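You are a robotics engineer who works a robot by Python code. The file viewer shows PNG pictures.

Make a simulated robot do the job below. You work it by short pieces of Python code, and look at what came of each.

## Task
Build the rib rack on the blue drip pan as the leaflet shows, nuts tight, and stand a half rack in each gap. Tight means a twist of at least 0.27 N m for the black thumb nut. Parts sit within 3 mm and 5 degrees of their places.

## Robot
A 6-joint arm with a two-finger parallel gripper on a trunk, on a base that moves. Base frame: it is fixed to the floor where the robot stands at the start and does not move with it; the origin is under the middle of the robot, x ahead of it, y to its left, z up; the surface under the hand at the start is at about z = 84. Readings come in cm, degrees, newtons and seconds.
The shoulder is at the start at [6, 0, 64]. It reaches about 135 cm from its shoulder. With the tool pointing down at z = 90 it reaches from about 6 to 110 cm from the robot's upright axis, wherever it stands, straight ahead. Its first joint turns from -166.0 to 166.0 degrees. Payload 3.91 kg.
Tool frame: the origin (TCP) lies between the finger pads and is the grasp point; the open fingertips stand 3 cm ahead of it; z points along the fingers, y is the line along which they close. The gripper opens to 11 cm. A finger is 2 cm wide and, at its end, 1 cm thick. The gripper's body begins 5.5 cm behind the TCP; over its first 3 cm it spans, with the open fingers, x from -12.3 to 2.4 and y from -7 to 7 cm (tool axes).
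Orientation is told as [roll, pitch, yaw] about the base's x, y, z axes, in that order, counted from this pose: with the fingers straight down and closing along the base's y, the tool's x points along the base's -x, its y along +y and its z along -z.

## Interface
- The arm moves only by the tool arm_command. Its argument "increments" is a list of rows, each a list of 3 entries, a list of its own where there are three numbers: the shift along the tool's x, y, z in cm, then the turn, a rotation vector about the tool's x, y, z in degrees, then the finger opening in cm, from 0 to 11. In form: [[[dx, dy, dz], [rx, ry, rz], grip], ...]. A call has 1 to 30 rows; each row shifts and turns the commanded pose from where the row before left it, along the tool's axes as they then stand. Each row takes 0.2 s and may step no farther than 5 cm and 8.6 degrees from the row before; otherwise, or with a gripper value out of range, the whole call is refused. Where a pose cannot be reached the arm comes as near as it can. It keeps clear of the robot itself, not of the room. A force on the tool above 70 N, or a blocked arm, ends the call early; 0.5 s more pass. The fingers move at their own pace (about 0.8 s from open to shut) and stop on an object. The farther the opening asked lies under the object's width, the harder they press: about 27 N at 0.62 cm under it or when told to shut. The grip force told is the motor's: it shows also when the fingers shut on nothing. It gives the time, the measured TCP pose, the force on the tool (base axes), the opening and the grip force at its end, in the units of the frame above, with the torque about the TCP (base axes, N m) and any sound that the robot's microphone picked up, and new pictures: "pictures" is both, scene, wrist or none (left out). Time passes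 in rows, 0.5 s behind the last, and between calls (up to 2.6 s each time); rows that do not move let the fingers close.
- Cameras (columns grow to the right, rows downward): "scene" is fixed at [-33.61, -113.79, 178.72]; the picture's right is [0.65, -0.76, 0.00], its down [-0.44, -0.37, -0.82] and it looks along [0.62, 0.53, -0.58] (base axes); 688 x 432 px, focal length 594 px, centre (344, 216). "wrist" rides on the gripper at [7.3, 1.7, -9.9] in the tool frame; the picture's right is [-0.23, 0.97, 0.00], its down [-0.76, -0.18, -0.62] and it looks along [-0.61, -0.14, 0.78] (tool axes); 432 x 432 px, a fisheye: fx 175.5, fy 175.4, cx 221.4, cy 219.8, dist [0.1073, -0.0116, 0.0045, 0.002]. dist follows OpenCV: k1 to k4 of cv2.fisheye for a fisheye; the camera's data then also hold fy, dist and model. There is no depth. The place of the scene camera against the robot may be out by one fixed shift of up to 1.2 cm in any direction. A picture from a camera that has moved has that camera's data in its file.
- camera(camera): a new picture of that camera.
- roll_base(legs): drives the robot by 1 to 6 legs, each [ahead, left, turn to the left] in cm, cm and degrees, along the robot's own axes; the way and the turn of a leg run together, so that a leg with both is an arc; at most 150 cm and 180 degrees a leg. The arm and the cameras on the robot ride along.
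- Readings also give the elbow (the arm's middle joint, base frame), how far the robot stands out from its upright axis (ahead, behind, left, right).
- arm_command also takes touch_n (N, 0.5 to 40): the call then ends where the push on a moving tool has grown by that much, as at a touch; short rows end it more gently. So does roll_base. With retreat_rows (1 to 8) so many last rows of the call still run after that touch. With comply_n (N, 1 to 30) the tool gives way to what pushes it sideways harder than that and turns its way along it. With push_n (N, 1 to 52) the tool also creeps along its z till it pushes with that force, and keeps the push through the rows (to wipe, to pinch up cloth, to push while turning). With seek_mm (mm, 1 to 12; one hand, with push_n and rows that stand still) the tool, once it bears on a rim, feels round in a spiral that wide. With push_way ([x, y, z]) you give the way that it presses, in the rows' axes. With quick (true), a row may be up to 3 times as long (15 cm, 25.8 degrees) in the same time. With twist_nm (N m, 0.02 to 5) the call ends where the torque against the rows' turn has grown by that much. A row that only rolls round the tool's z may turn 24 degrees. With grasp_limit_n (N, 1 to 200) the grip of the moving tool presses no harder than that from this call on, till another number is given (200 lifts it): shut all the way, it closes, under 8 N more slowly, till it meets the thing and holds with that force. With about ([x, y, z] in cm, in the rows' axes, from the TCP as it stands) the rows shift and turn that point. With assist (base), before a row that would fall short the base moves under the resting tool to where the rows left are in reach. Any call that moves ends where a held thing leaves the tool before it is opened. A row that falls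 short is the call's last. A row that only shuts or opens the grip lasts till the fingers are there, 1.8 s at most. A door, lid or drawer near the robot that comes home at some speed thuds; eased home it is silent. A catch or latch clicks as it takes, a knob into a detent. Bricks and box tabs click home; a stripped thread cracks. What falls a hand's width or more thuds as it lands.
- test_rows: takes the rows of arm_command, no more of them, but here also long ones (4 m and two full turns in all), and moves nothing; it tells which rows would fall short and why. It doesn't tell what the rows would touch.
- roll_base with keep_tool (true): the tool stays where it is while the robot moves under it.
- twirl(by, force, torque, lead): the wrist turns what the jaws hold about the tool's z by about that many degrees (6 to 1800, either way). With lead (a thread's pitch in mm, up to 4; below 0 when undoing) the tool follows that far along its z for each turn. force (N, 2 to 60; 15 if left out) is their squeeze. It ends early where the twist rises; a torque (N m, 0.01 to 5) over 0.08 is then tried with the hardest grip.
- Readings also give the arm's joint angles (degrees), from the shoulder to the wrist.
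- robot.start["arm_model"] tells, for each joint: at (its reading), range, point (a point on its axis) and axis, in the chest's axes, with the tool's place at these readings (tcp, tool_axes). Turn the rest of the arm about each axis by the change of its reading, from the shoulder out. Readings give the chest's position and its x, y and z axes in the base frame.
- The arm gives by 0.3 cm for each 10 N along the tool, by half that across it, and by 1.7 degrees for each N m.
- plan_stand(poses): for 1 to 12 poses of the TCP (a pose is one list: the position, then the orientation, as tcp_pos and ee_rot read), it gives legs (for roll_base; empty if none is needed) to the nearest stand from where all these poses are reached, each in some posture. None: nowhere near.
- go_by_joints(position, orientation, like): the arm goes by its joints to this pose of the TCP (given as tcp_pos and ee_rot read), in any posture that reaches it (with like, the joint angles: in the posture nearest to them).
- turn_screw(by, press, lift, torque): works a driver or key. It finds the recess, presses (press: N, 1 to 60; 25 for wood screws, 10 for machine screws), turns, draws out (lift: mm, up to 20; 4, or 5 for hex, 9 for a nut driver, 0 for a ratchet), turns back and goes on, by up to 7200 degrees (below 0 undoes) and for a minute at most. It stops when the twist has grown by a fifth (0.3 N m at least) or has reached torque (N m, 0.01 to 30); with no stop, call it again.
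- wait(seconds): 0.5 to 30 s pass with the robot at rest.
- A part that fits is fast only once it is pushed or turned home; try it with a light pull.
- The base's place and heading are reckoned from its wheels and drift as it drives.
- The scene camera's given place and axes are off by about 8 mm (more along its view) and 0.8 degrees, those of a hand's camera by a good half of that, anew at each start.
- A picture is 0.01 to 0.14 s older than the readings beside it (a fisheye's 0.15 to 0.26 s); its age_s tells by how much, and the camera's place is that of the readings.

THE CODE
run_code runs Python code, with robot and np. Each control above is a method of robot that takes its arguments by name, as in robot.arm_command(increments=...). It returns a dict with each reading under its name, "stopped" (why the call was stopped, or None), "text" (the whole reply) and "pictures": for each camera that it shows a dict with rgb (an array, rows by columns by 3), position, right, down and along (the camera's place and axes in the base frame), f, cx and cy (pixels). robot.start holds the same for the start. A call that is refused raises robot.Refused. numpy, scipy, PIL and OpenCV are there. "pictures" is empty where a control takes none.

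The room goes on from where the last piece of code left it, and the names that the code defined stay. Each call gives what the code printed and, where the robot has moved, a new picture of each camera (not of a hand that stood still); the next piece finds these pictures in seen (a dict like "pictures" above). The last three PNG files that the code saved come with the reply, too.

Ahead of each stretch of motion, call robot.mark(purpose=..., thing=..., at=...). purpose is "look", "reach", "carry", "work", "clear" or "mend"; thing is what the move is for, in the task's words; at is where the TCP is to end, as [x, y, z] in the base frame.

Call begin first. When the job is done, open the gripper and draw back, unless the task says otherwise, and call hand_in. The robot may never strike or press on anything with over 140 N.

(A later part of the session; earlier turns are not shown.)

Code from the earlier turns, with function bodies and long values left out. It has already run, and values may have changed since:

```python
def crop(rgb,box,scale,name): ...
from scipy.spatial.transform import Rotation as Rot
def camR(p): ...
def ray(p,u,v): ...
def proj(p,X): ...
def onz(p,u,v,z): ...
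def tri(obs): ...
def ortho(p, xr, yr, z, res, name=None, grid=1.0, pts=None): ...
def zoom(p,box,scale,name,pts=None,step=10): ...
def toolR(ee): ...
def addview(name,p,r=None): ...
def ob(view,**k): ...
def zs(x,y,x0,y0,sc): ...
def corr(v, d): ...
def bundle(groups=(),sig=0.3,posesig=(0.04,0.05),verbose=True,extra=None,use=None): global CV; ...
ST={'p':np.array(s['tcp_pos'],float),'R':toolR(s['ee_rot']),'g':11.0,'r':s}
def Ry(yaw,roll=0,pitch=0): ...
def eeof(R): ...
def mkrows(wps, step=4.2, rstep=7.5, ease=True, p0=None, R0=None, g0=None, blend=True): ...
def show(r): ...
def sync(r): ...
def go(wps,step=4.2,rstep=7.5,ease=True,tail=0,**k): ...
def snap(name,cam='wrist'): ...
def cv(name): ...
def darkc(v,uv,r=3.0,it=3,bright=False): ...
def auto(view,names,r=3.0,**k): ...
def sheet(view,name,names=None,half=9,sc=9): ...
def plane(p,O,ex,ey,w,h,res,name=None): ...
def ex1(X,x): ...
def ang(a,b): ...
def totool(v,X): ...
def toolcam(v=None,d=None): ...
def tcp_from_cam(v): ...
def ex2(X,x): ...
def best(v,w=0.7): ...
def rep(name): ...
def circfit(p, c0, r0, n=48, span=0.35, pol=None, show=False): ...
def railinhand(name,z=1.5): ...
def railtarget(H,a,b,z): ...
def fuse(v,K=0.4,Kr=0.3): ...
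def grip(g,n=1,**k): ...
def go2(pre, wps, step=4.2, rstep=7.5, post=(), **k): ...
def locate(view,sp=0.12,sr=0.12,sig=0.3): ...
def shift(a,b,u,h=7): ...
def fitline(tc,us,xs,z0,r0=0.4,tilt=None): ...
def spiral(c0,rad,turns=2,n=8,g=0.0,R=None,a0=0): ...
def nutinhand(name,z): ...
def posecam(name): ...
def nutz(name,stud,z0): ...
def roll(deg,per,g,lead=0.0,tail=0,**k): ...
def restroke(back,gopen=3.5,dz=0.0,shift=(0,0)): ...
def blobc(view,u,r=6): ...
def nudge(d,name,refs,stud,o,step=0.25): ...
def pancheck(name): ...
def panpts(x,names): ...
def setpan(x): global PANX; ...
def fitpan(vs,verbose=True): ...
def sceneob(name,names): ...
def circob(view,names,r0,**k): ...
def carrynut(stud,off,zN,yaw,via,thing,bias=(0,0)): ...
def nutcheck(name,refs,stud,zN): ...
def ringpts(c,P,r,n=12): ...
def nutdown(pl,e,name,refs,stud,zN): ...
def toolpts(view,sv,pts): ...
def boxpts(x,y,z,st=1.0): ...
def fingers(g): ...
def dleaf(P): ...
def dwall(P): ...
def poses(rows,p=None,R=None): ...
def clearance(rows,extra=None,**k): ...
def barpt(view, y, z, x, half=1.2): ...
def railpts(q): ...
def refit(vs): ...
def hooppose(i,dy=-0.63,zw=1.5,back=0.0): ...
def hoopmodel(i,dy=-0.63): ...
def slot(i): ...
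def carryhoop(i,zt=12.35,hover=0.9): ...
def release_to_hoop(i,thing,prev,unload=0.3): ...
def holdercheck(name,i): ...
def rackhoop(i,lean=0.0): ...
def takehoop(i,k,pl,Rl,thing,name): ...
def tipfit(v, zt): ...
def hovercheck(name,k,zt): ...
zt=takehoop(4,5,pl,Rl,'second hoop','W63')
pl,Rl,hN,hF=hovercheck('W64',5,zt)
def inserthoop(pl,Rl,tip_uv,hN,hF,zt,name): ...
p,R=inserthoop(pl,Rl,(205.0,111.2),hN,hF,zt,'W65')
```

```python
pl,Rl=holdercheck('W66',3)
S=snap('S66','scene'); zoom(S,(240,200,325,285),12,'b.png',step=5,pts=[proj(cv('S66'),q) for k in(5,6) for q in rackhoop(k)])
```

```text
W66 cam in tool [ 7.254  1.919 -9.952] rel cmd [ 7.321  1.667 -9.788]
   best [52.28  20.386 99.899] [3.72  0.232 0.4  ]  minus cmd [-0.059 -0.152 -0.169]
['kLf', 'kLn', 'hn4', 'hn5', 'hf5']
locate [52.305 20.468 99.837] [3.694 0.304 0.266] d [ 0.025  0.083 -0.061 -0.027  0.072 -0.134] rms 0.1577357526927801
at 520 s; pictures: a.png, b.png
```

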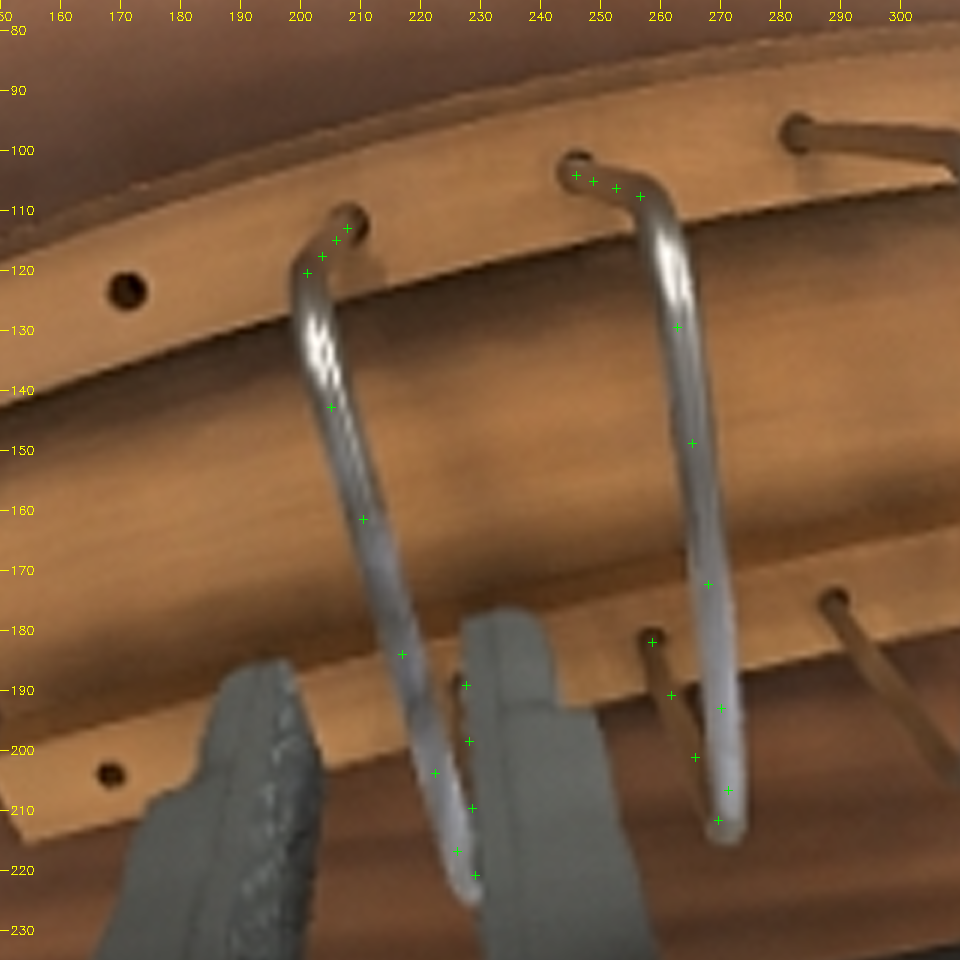

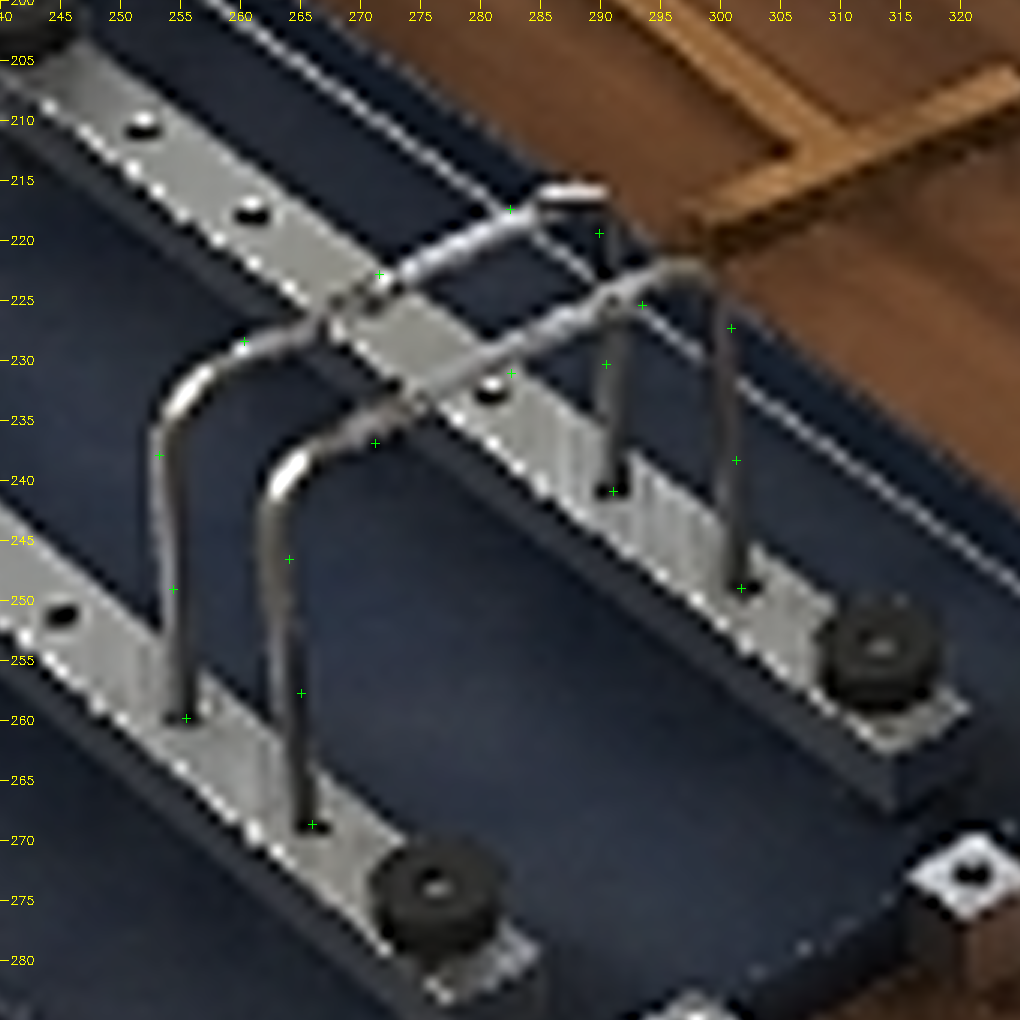

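```python
zt=takehoop(3,4,pl,Rl,'third hoop','W67')
```

```text
t 521.8 tcp [52.4, 20.9, 96.98] rot [4.0, -0.2, 0.8] F [-0.8, 0.3, -0.6] T [0.02, -0.02, -0.05] gap 0.48 gf 27.2 stop None
   > joints allow a turn about the tool's z of: [150.0, -190.0]
W67g cam in tool [ 7.421  1.744 -9.828] rel cmd [ 7.398  1.849 -9.898]
   best [52.324 20.937 96.914] [ 4.05  -0.164  0.765]  minus cmd [-0.013  0.173  0.038]
zt 12.36887678065492
t 526.6 tcp [41.97, -24.63, 100.04] rot [0.3, -0.1, -6.9] F [-0.1, 0.6, -0.6] T [-0.01, -0.01, 0.02] gap 0.48 gf 26.5 stop None
   > mean force: [-0.11, 0.01, -0.77]
   > joints allow a turn about the tool's z of: [200.0, -140.0]
at 527 s; pictures: scene, wrist
```

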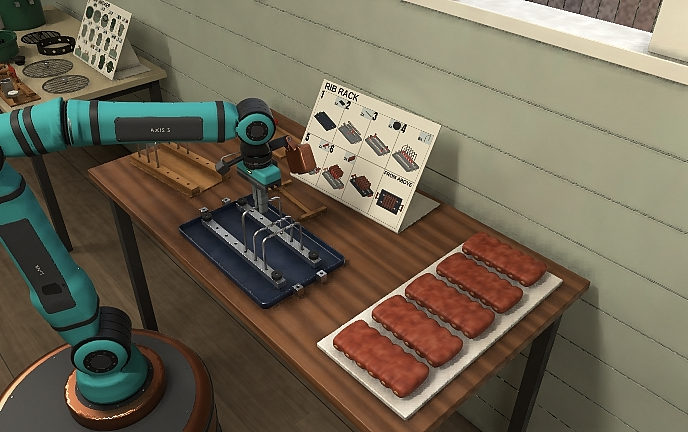

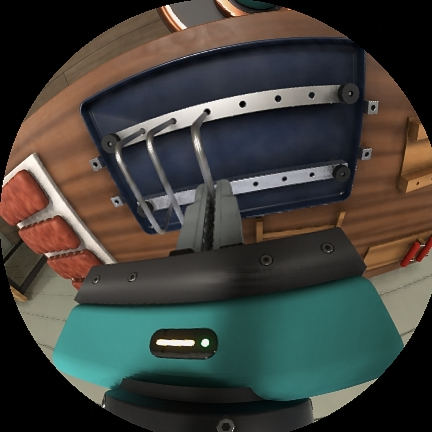

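```python
pl,Rl,hN,hF=hovercheck('W68',4,zt)
```

```text
W68 cam in tool [ 7.299  1.826 -9.963] rel cmd [ 7.219  1.53  -9.818]
   best [ 41.992 -24.543 100.068] [ 0.327 -0.075 -6.933]  minus cmd [ 0.097 -0.143 -0.114]
['N1', 'N2', 'N3', 'F1', 'F2', 'F3', 'kRn', 'kLf', 'kLn']
locate [ 41.99  -24.553  99.954] [ 0.303 -0.14  -7.059] d [-0.002 -0.009 -0.114 -0.032 -0.061 -0.126] rms 0.08454946428860782
holes in tool [ 5.61   0.074 13.028] [-5.32   0.066 13.055]
at 527 s; pictures: a.png, b.png
```

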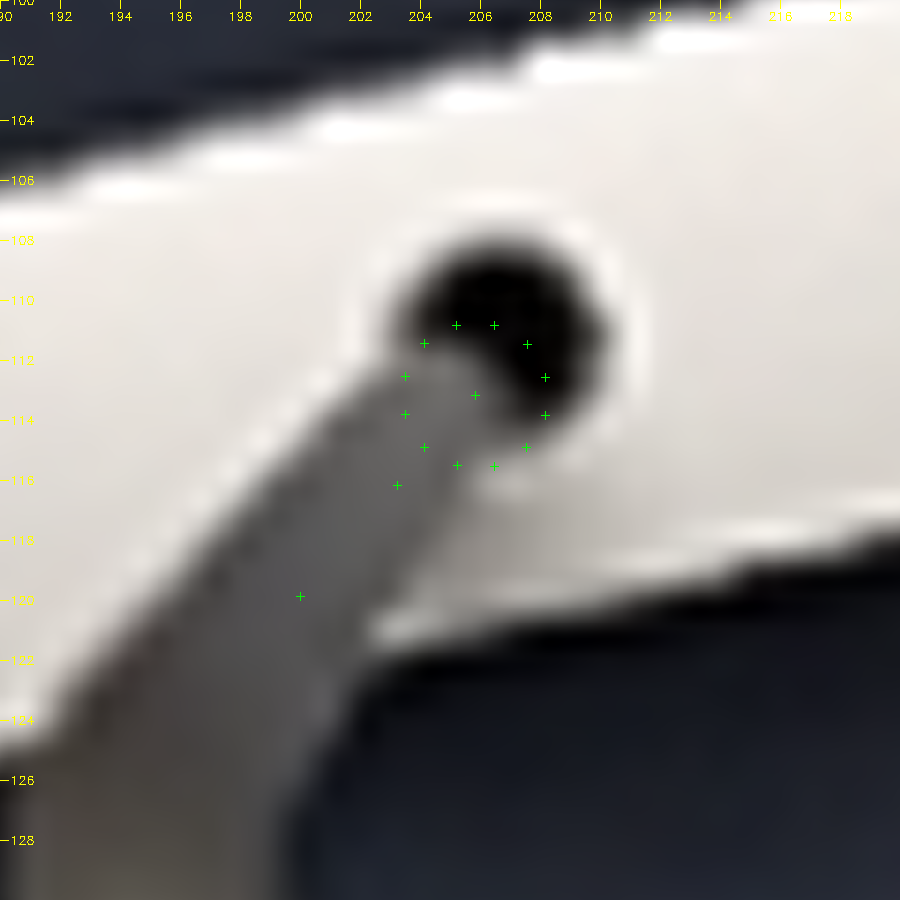

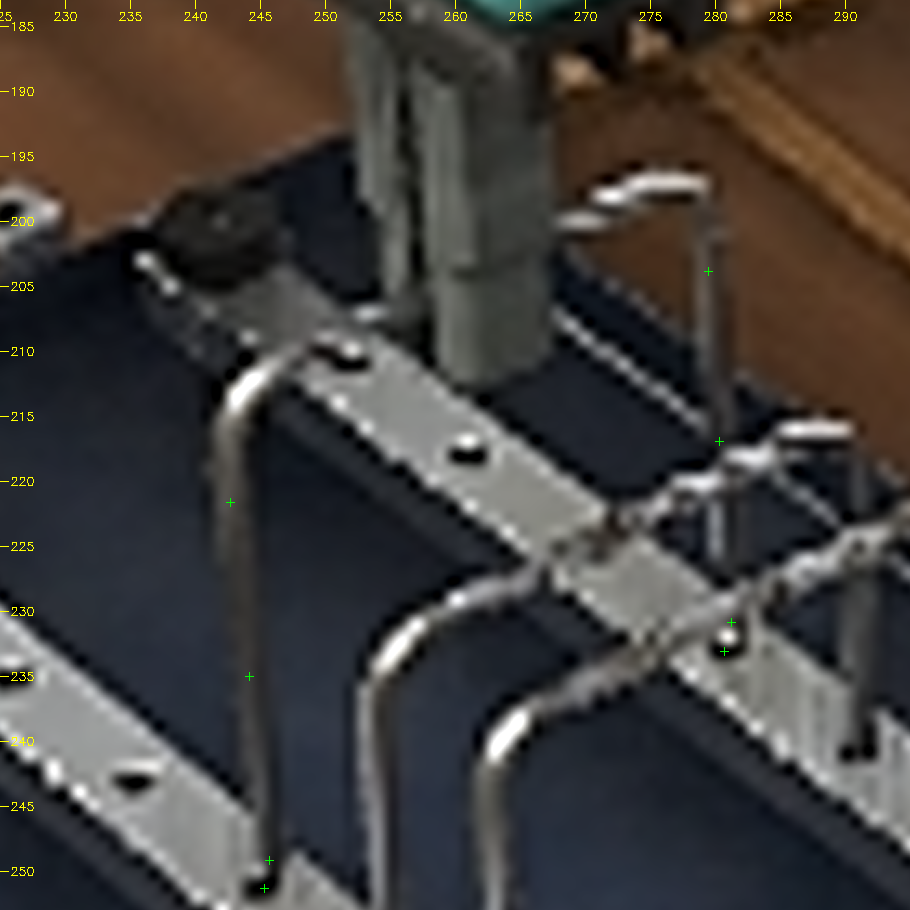

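```python
p,R=inserthoop(pl,Rl,(204.5,113.7),hN,hF,zt,'W69')
```

```text
tip [ 5.451 -0.166 12.369] shift [0.164 0.236] turn 0.042596232668213746
t 530.5 tcp [41.86, -24.27, 96.96] rot [0.2, -0.1, -6.9] F [0.6, 0.2, 0.1] T [-0.04, -0.01, -0.03] gap 0.48 gf 26.9 stop stopped in row 16: the force on the tool changed by as much as was asked; the commanded pose now lies on the row's line, as far along as the tool got
   > joints allow a turn about the tool's z of: [200.0, -140.0]
   > stopped in row 16: the force on the tool changed by as much as was asked; the commanded pose now lies on the row's line, as far along as the tool got
W69 cam in tool [ 7.184  1.691 -9.757] rel cmd [ 7.184  1.691 -9.757]
   best [ 41.948 -24.288  96.842] [ 0.223 -0.061 -6.945]  minus cmd [ 0.088 -0.018 -0.118]
tips z 84.47301291280951 F [0.6, 0.2, 0.1]
at 531 s; pictures: scene, wrist
```

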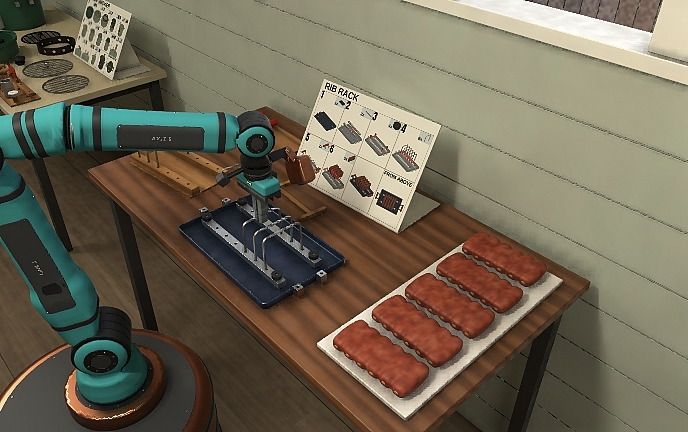

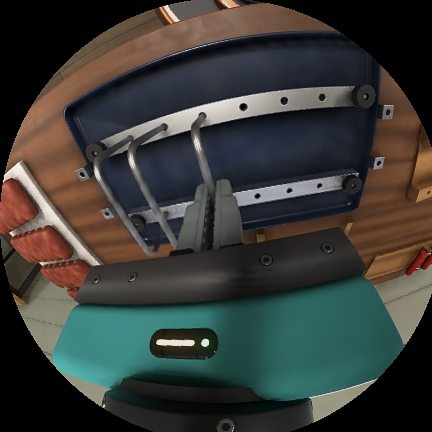

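```python
ST['p'],ST['R']=p.copy(),R.copy()
r=release_to_hoop(2,'fourth hoop','third hoop',unload=0.0)
```

```text
t 531.2 tcp [41.82, -24.3, 96.95] rot [0.2, 0.0, -6.9] F [-0.4, -0.7, -0.1] T [-0.01, 0.03, 0.0] gap 2.3 gf 0.1 stop None
   > mean force: [-0.39, -0.09, 0.21]
   > joints allow a turn about the tool's z of: [200.0, -140.0]
t 535.4 tcp [52.47, 25.08, 100.23] rot [4.1, 0.1, 0.6] F [0.2, -0.7, 0.5] T [-0.01, -0.02, -0.02] gap 2.3 gf 0.1 stop None
   > mean force: [-0.07, 0.61, 0.06]
   > joints allow a turn about the tool's z of: [140.0, -190.0]
   err [ 0.148 -0.182  0.162] [0.041 0.1   0.15 ] joints [-27.0, -7.3, 0.0, 104.9, 3.6, 80.5, 25.9]
at 535 s; pictures: scene, wrist
```

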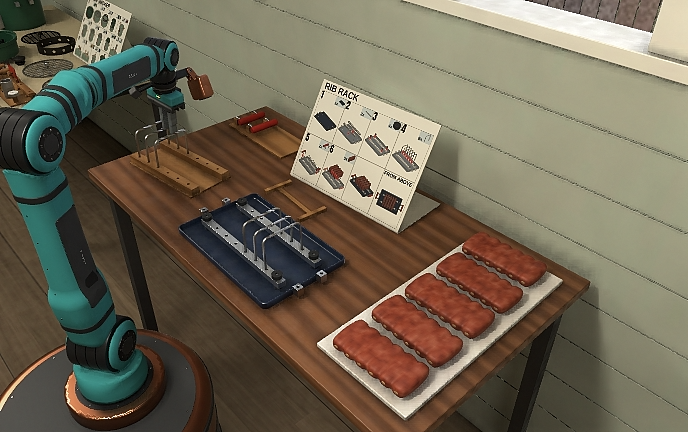

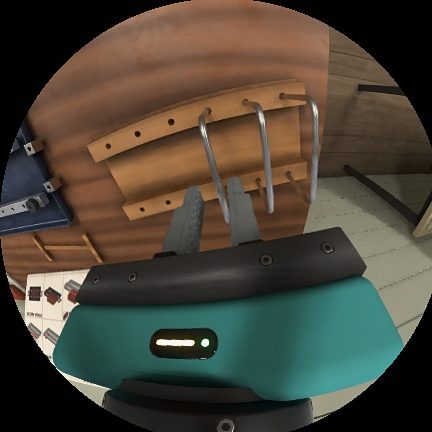

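```python
pl,Rl=holdercheck('W70',2)
```

```text
W70 cam in tool [ 7.495  1.859 -9.739] rel cmd [ 7.334  1.662 -9.929]
   best [ 52.35   25.194 100.115] [4.101 0.059 0.541]  minus cmd [ 0.028 -0.068  0.047]
['kLf', 'kLn', 'F1', 'hn3', 'hn4', 'hf4', 'hn5', 'hf5']
locate [ 52.492  25.148 100.082] [4.017 0.129 0.354] d [ 0.142 -0.046 -0.033 -0.085  0.069 -0.187] rms 0.15977523505192204
at 535 s; pictures: a.png
```

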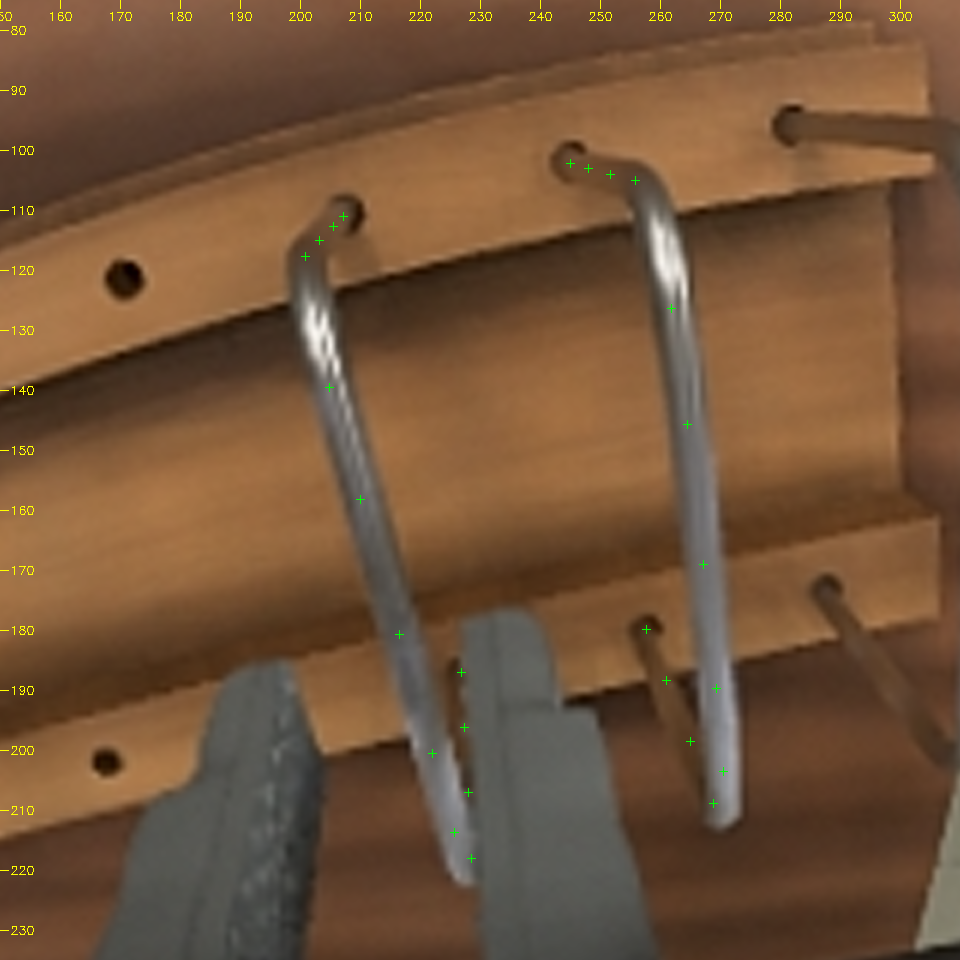

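```python
zt=takehoop(2,3,pl,Rl,'fourth hoop','W71')
```

```text
t 537.1 tcp [52.31, 25.44, 97.02] rot [4.0, 0.1, 0.6] F [-0.9, -0.3, 2.0] T [0.01, -0.06, -0.05] gap 0.47 gf 27.3 stop None
   > joints allow a turn about the tool's z of: [140.0, -190.0]
W71g cam in tool [ 7.496  1.803 -9.895] rel cmd [  7.492   1.756 -10.055]
   best [52.192 25.507 97.013] [4.03  0.037 0.505]  minus cmd [-0.127  0.018  0.137]
zt 12.428416338267914
t 542.1 tcp [42.46, -20.15, 100.09] rot [0.2, -0.1, -6.8] F [-0.8, 0.6, -0.8] T [-0.01, 0.0, -0.01] gap 0.47 gf 27.0 stop None
   > mean force: [-0.07, -0.2, -0.56]
   > joints allow a turn about the tool's z of: [190.0, -150.0]
at 542 s; pictures: scene, wrist
```

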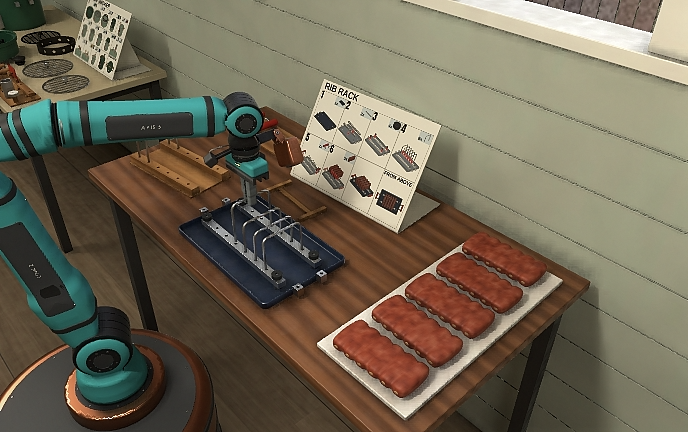

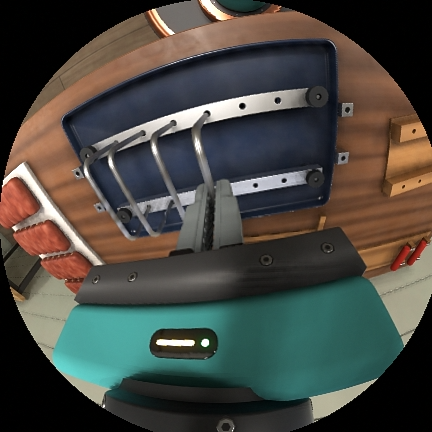

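```python
pl,Rl,hN,hF=hovercheck('W72',3,zt)
```

```text
W72 cam in tool [ 7.452  1.692 -9.867] rel cmd [ 7.509  1.623 -9.709]
   best [ 42.364 -20.149 100.051] [ 0.221 -0.084 -6.879]  minus cmd [-0.127  0.01  -0.19 ]
['N1', 'N2', 'F1', 'F2', 'kRn', 'kLf', 'kLn']
locate [ 42.391 -20.182  99.954] [ 0.203 -0.071 -7.069] d [ 0.027 -0.033 -0.098 -0.015  0.015 -0.19 ] rms 0.0715426396618302
holes in tool [ 5.385 -0.008 13.034] [-5.546 -0.014 13.048]
at 542 s; pictures: a.png, b.png
```

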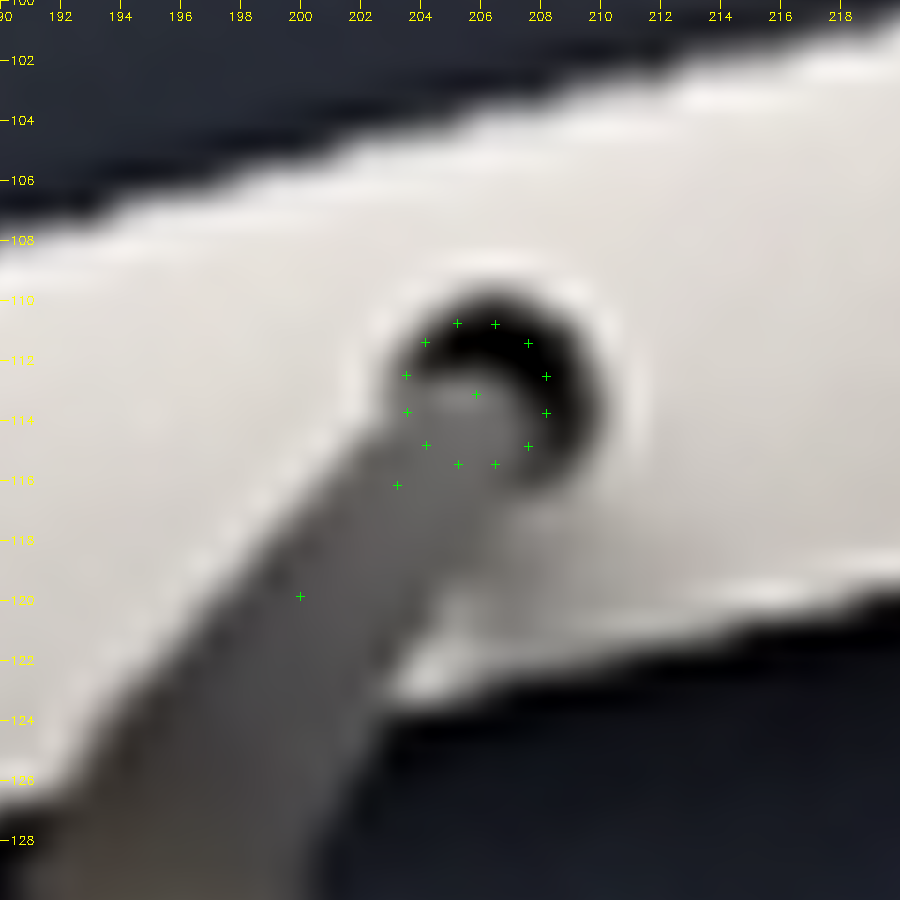

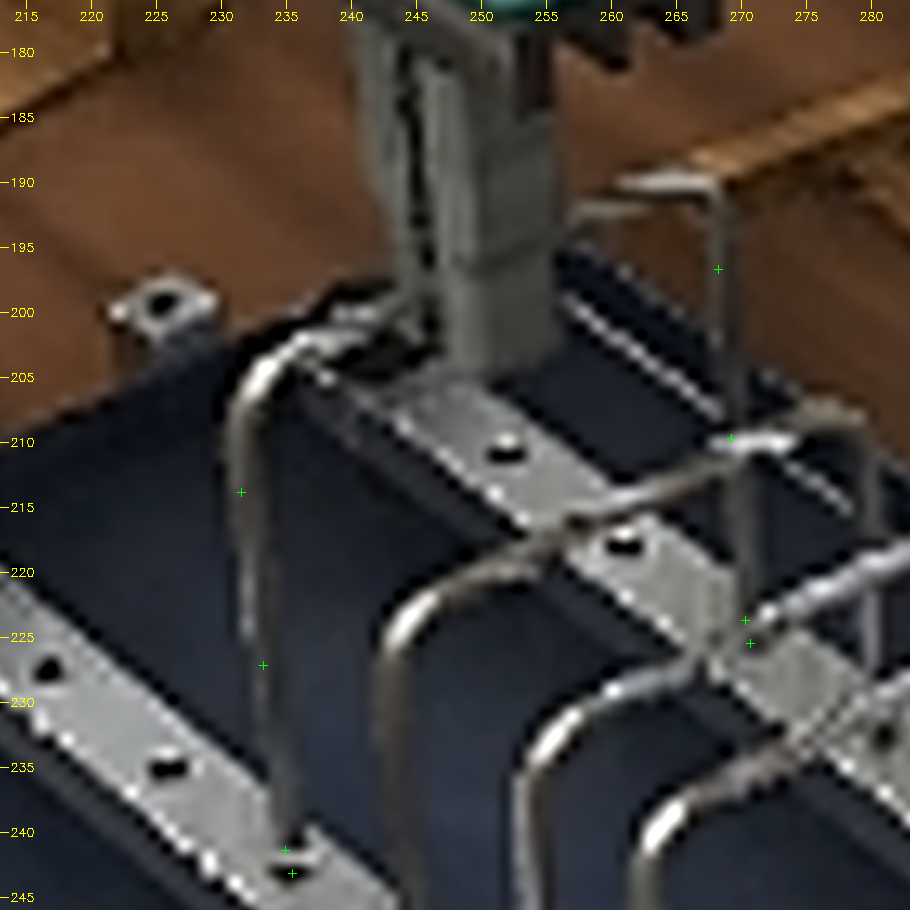

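```python
p,R=inserthoop(pl,Rl,(205.4,114.6),hN,hF,zt,'W73')
```

```text
tip [ 5.32  -0.098 12.428] shift [0.069 0.087] turn 0.0322970600292939
t 545.5 tcp [42.39, -20.02, 96.92] rot [0.2, 0.0, -6.8] F [0.8, 0.6, 3.4] T [0.02, 0.07, -0.02] gap 0.47 gf 26.8 stop None
   > joints allow a turn about the tool's z of: [190.0, -150.0]
   err [0.057 0.067 0.461] [0.005 0.071 0.301] joints [29.1, -17.4, 0.0, 116.8, 0.2, 80.6, -22.2]
W73 cam in tool [ 7.4    1.62  -9.884] rel cmd [  7.347   1.656 -10.355]
   best [ 42.327 -20.074  96.895] [ 0.22  -0.01  -6.876]  minus cmd [-0.006  0.013  0.437]
tips z 84.46698493960137 F [0.8, 0.6, 3.4]
at 546 s; pictures: scene, wrist
```

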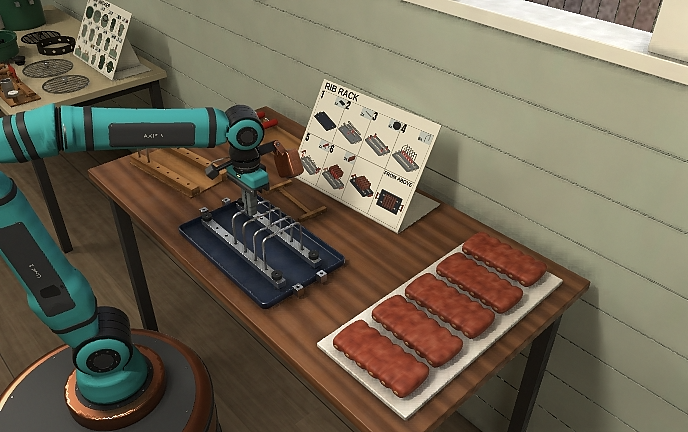

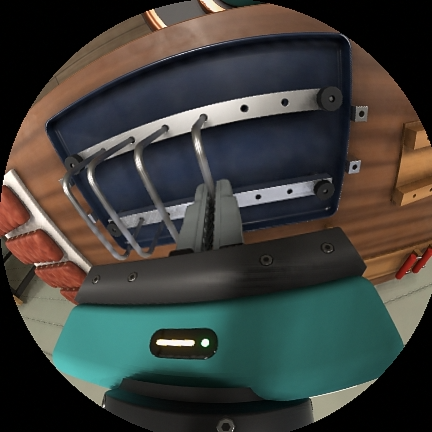

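```python
ST['p'],ST['R']=p.copy(),R.copy()
r=release_to_hoop(1,'fifth hoop','fourth hoop',unload=0.25)
```

```text
t 546.2 tcp [42.36, -19.98, 96.92] rot [0.2, 0.1, -6.9] F [-0.2, -0.1, 0.1] T [-0.03, 0.0, -0.01] gap 2.29 gf 0.0 stop None
   > joints allow a turn about the tool's z of: [190.0, -150.0]
t 550.0 tcp [52.56, 30.13, 100.11] rot [3.9, -0.2, 0.2] F [-0.5, 0.6, -0.5] T [0.0, 0.01, 0.0] gap 2.29 gf 0.0 stop None
   > mean force: [0.1, 0.47, -0.09]
   > joints allow a turn about the tool's z of: [140.0, -200.0]
   err [0.255 0.143 0.042] [-0.157 -0.201 -0.25 ] joints [-31.7, -4.8, 0.0, 102.5, 3.3, 80.2, 31.1]
at 550 s; pictures: scene, wrist
```

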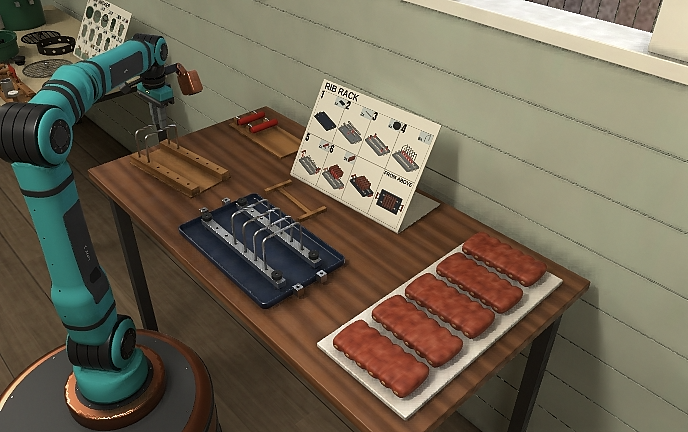

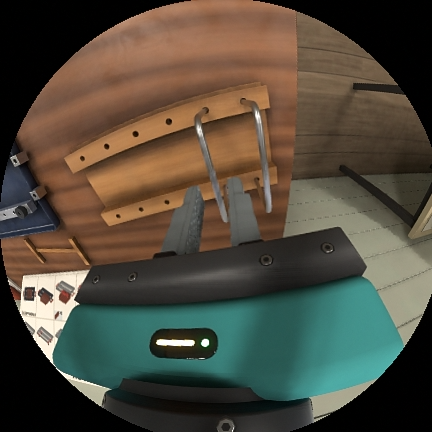

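```python
pl,Rl=holdercheck('W74',1)
```

```text
W74 cam in tool [ 7.311  1.697 -9.963] rel cmd [ 7.085  1.898 -9.962]
   best [ 52.553  30.115 100.132] [ 3.848 -0.1    0.147]  minus cmd [0.248 0.128 0.064]
['kLf', 'hn2', 'hn3', 'hf3', 'hn4', 'hf4', 'hn5', 'hf5']
locate [ 52.593  30.138 100.02 ] [ 3.79  -0.012 -0.004] d [ 0.04   0.023 -0.112 -0.058  0.088 -0.151] rms 0.1400186982352483
at 550 s; pictures: a.png
```

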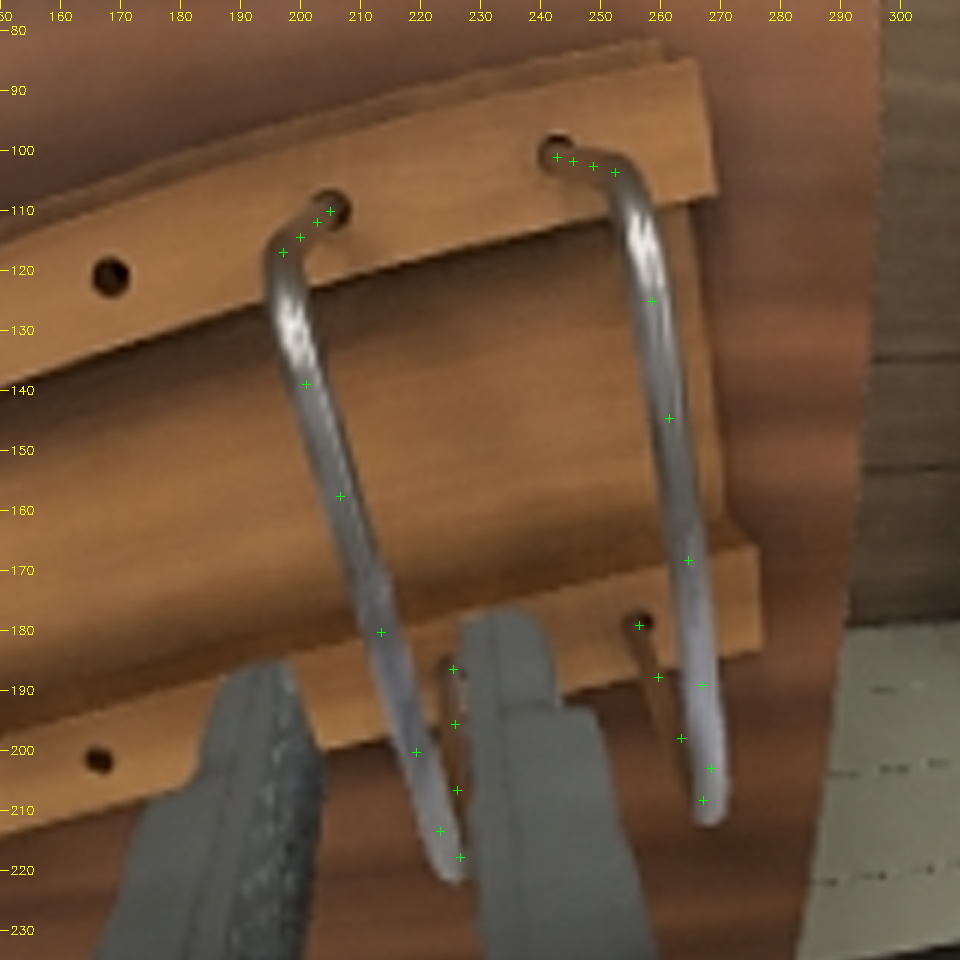

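```python
zt=takehoop(1,2,pl,Rl,'fifth hoop','W75')
```

```text
t 551.7 tcp [52.3, 30.07, 96.81] rot [3.8, 0.0, 0.6] F [-0.1, -0.1, -0.8] T [0.04, 0.01, -0.02] gap 0.46 gf 27.1 stop None
   > joints allow a turn about the tool's z of: [140.0, -200.0]
W75g cam in tool [ 7.318  1.871 -9.808] rel cmd [ 7.325  1.748 -9.745]
   best [52.302 30.177 96.742] [ 3.751 -0.022  0.471]  minus cmd [-0.001 -0.037 -0.134]
zt 12.265704120037077
t 556.8 tcp [43.17, -16.15, 100.03] rot [0.2, 0.0, -7.0] F [-0.6, -0.2, -1.6] T [-0.01, 0.03, 0.02] gap 0.46 gf 26.8 stop None
   > mean force: [-0.12, -0.14, -0.79]
   > joints allow a turn about the tool's z of: [180.0, -150.0]
at 557 s; pictures: scene, wrist
```

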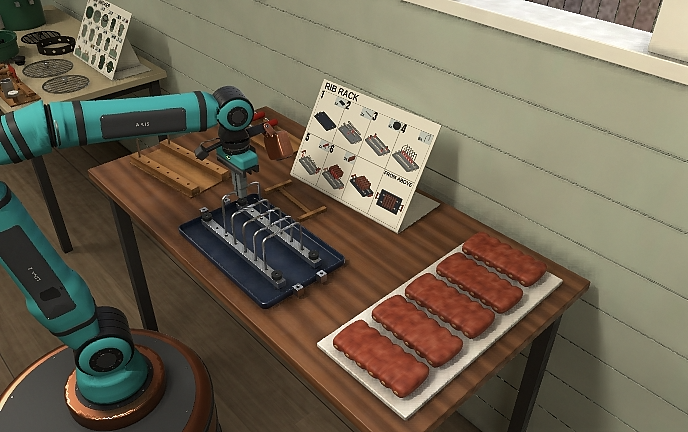

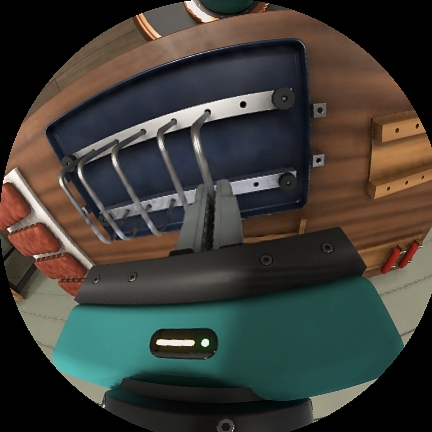

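```python
pl,Rl,hN,hF=hovercheck('W76',2,zt)
```

```text
W76 cam in tool [ 7.33   1.885 -9.913] rel cmd [ 7.223  1.617 -9.872]
   best [ 43.19  -16.019 100.034] [ 0.23  -0.094 -7.01 ]  minus cmd [ 0.103 -0.101 -0.045]
['N1', 'F1', 'kLf', 'kLn']
locate [ 43.138 -16.088  99.954] [ 0.204 -0.085 -7.022] d [-0.052 -0.069 -0.079 -0.025  0.012 -0.012] rms 0.08698866727367711
holes in tool [ 5.556  0.124 13.034] [-5.375  0.108 13.05 ]
at 557 s; pictures: a.png, b.png
```

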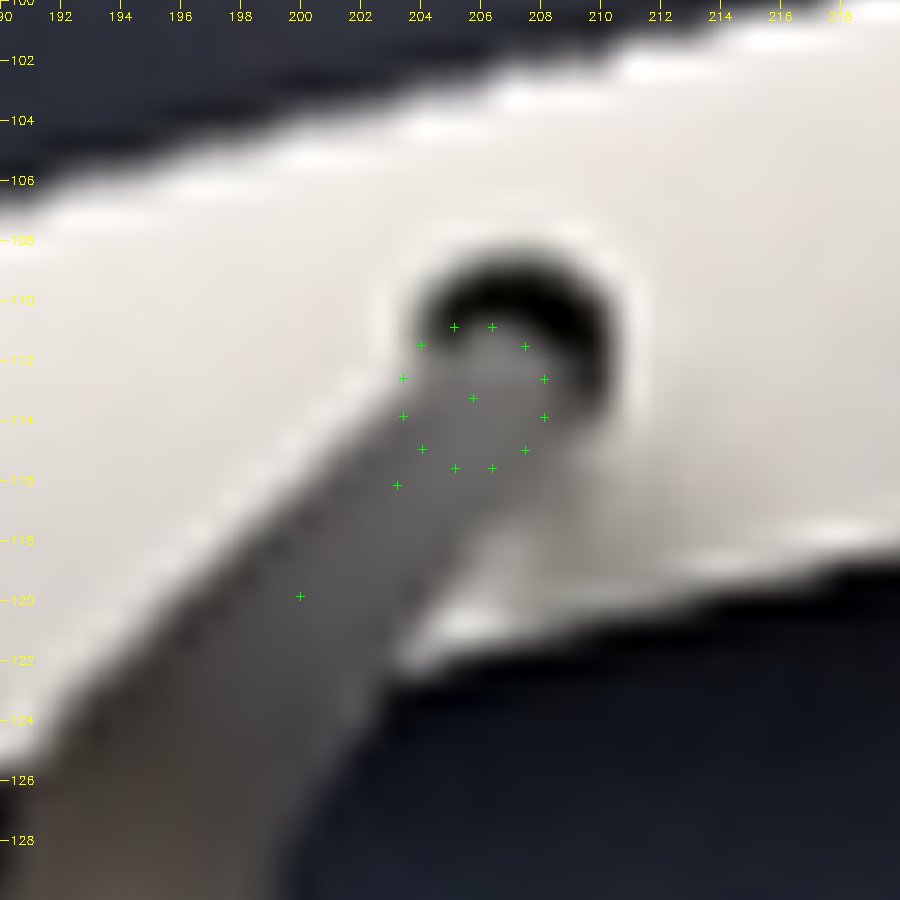

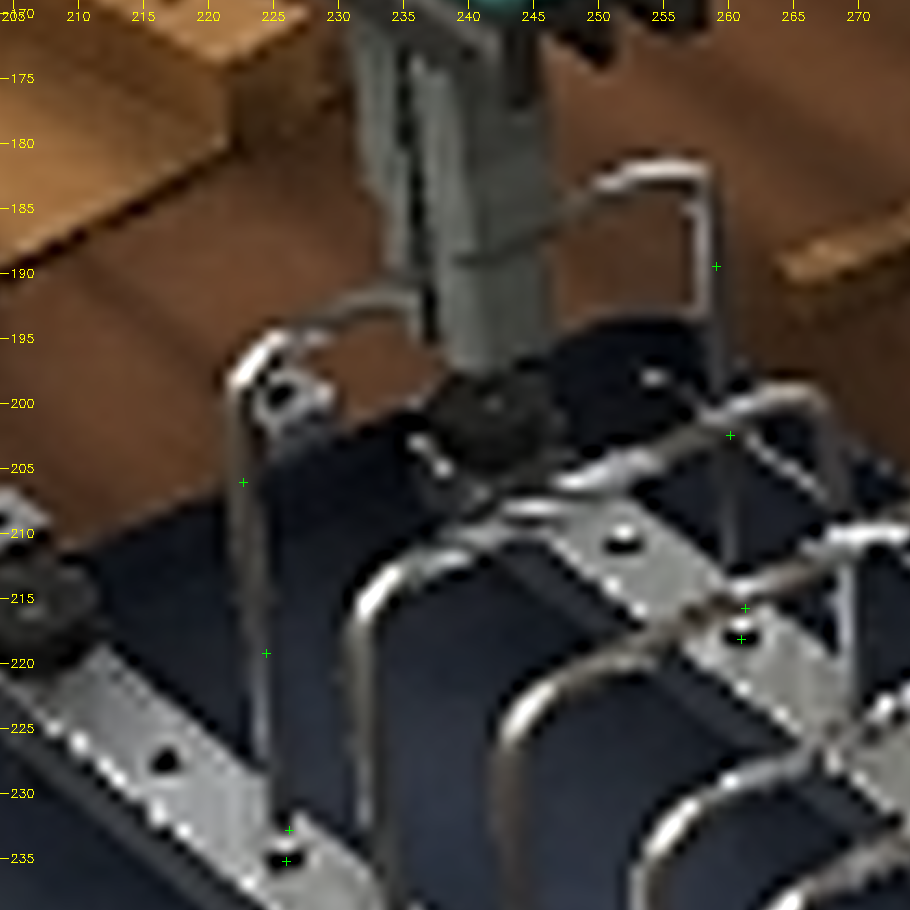

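```python
p,R=inserthoop(pl,Rl,(206.65,113.1),hN,hF,zt,'W77')
```

```text
tip [ 5.462  0.103 12.266] shift [0.099 0.013] turn 0.07989682155721199
t 560.2 tcp [42.97, -16.12, 96.64] rot [0.2, 0.1, -7.0] F [-0.1, -0.7, 2.2] T [-0.01, 0.04, -0.01] gap 0.46 gf 26.4 stop None
   > joints allow a turn about the tool's z of: [180.0, -150.0]
   err [-0.072 -0.058  0.344] [0.019 0.184 0.101] joints [23.7, -18.6, 0.0, 118.0, 0.2, 80.6, -16.7]
W77 cam in tool [ 7.365  1.702 -9.981] rel cmd [  7.4     1.625 -10.35 ]
   best [ 42.941 -16.118  96.685] [ 0.187  0.079 -7.01 ]  minus cmd [-0.101 -0.055  0.389]
tips z 84.419343053762 F [-0.1, -0.7, 2.2]
at 560 s; pictures: scene, wrist
```

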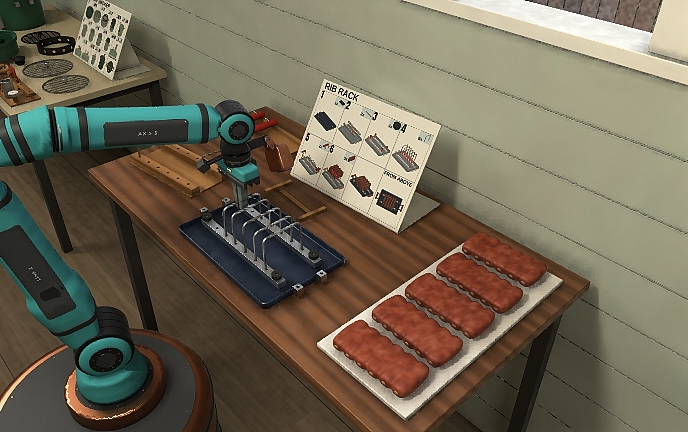

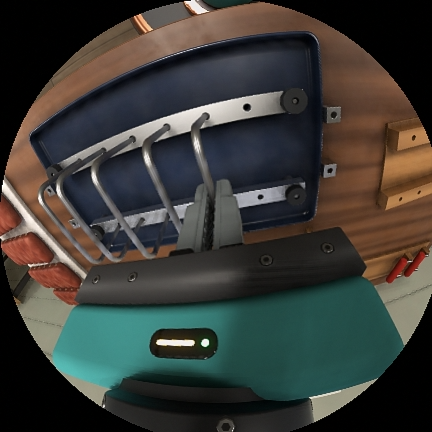

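```python
ST['p'],ST['R']=p.copy(),R.copy()
r=release_to_hoop(0,'sixth hoop','fifth hoop',unload=0.2)
```

```text
t 560.9 tcp [42.92, -16.13, 96.62] rot [0.3, 0.1, -7.0] F [0.1, -0.5, 0.3] T [0.02, -0.01, 0.03] gap 2.29 gf 0.1 stop None
   > joints allow a turn about the tool's z of: [180.0, -150.0]
t 565.0 tcp [52.34, 34.77, 99.94] rot [3.5, 0.0, 0.1] F [0.3, -0.5, -0.3] T [0.06, 0.02, 0.01] gap 2.29 gf 0.1 stop None
   > mean force: [0.21, 0.53, 0.06]
   > joints allow a turn about the tool's z of: [130.0, -200.0]
   err [ 0.052  0.058 -0.128] [-0.558 -0.003 -0.35 ] joints [-35.9, -2.5, 0.0, 100.2, 3.0, 80.1, 35.2]
at 565 s; pictures: scene, wrist
```

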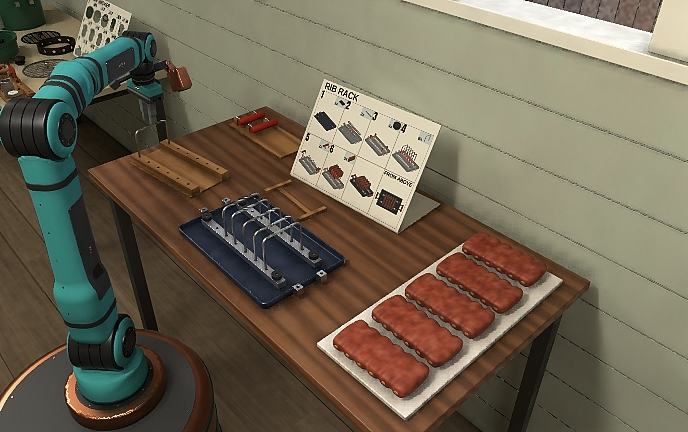

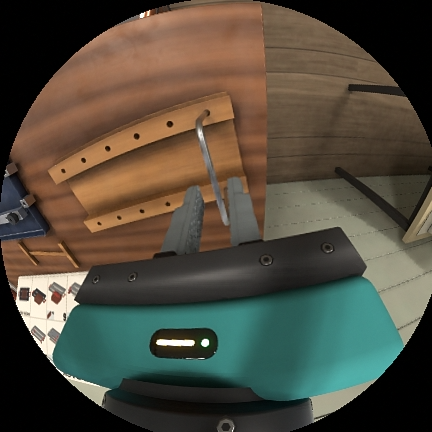

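```python
pl,Rl=holdercheck('W78',0)
```

```text
W78 cam in tool [  7.268   1.776 -10.   ] rel cmd [ 7.208  1.966 -9.847]
   best [52.374 34.83  99.996] [3.564 0.024 0.118]  minus cmd [ 0.086  0.117 -0.072]
['hn1', 'hn2', 'hf2', 'hn3', 'hf3', 'hn4', 'hf4', 'hn5', 'hf5']
locate [52.287 34.864 99.89 ] [3.62  0.147 0.074] d [-0.087  0.034 -0.106  0.056  0.123 -0.045] rms 0.07587375884273244
at 565 s; pictures: a.png
```

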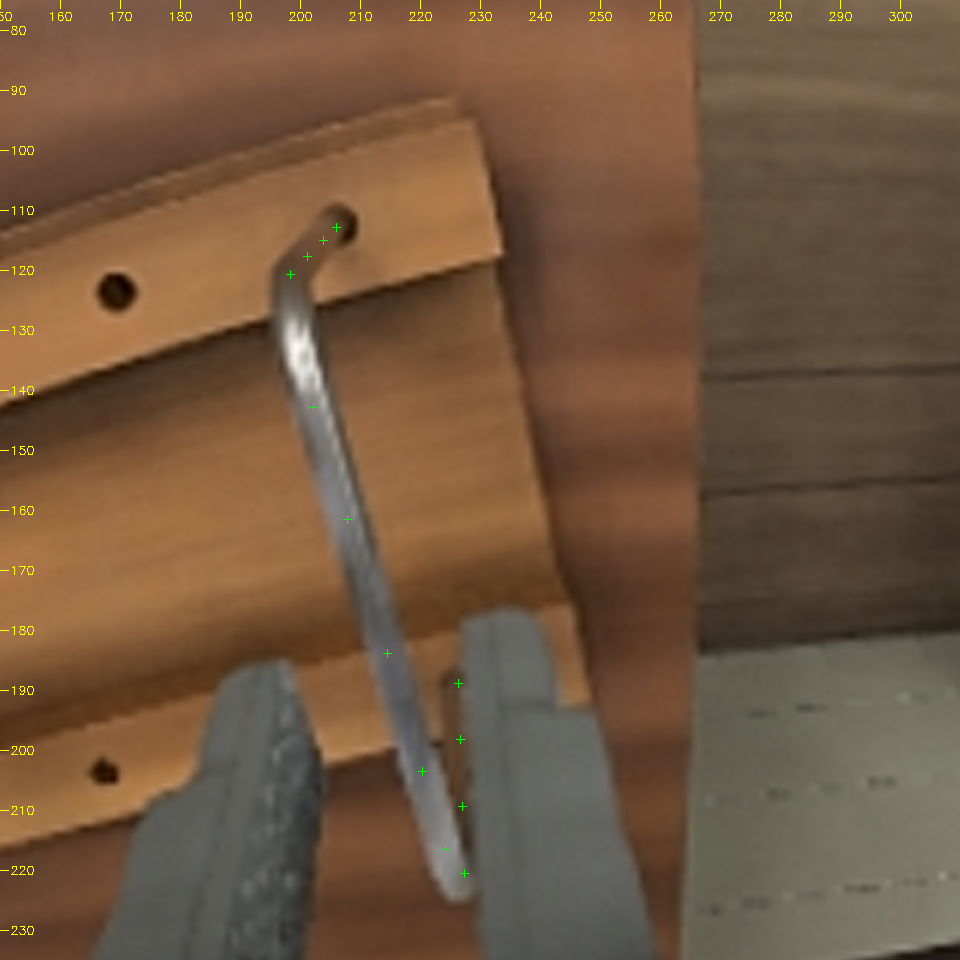

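```python
zt=takehoop(0,1,pl,Rl,'sixth hoop','W79')
```

```text
t 567.1 tcp [52.32, 34.95, 96.85] rot [3.9, -0.1, 0.7] F [-0.3, -0.3, -0.8] T [0.01, 0.01, -0.02] gap 0.49 gf 27.3 stop None
   > joints allow a turn about the tool's z of: [130.0, -200.0]
W79g cam in tool [ 7.401  1.688 -9.901] rel cmd [ 7.388  1.691 -9.859]
   best [52.27  34.929 96.842] [ 3.832 -0.16   0.647]  minus cmd [-0.015 -0.01  -0.034]
zt 12.325868438619187
t 572.1 tcp [44.01, -11.73, 100.0] rot [0.2, -0.1, -7.0] F [-0.6, 1.1, -1.8] T [0.02, -0.02, -0.01] gap 0.49 gf 26.9 stop None
   > mean force: [-0.06, 0.0, -0.78]
   > joints allow a turn about the tool's z of: [180.0, -160.0]
at 572 s; pictures: scene, wrist
```

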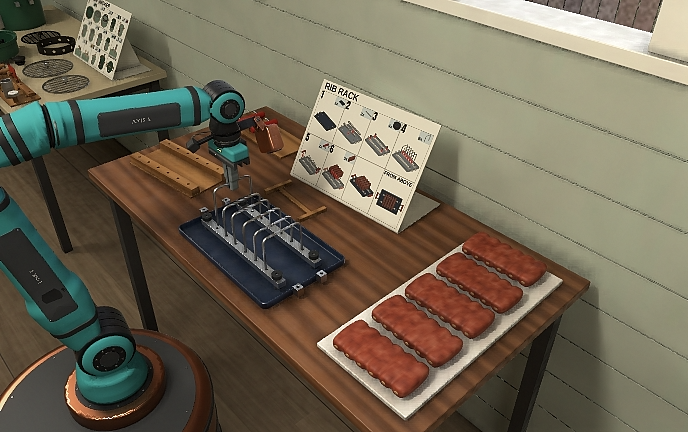

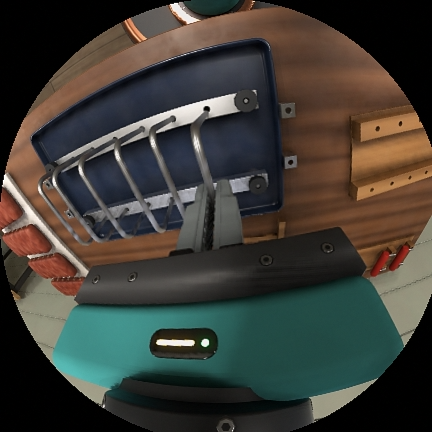

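```python
pl,Rl,hN,hF=hovercheck('W80',1,zt)
print(proj(toolcam(),hN))
```

```text
W80 cam in tool [ 7.326  1.662 -9.907] rel cmd [ 7.016  1.602 -9.761]
   best [ 44.003 -11.763  99.993] [ 0.163 -0.116 -7.027]  minus cmd [ 0.319 -0.086 -0.146]
['kRf', 'kRn', 'kLf', 'kLn']
locate [ 44.069 -11.874  99.925] [ 0.101 -0.174 -7.144] d [ 0.066 -0.111 -0.069 -0.068 -0.049 -0.117] rms 0.11173620225361067
holes in tool [ 5.911  0.121 12.994] [-5.02   0.129 13.027]
[206.262 108.831]
at 572 s; pictures: a.png, b.png
```

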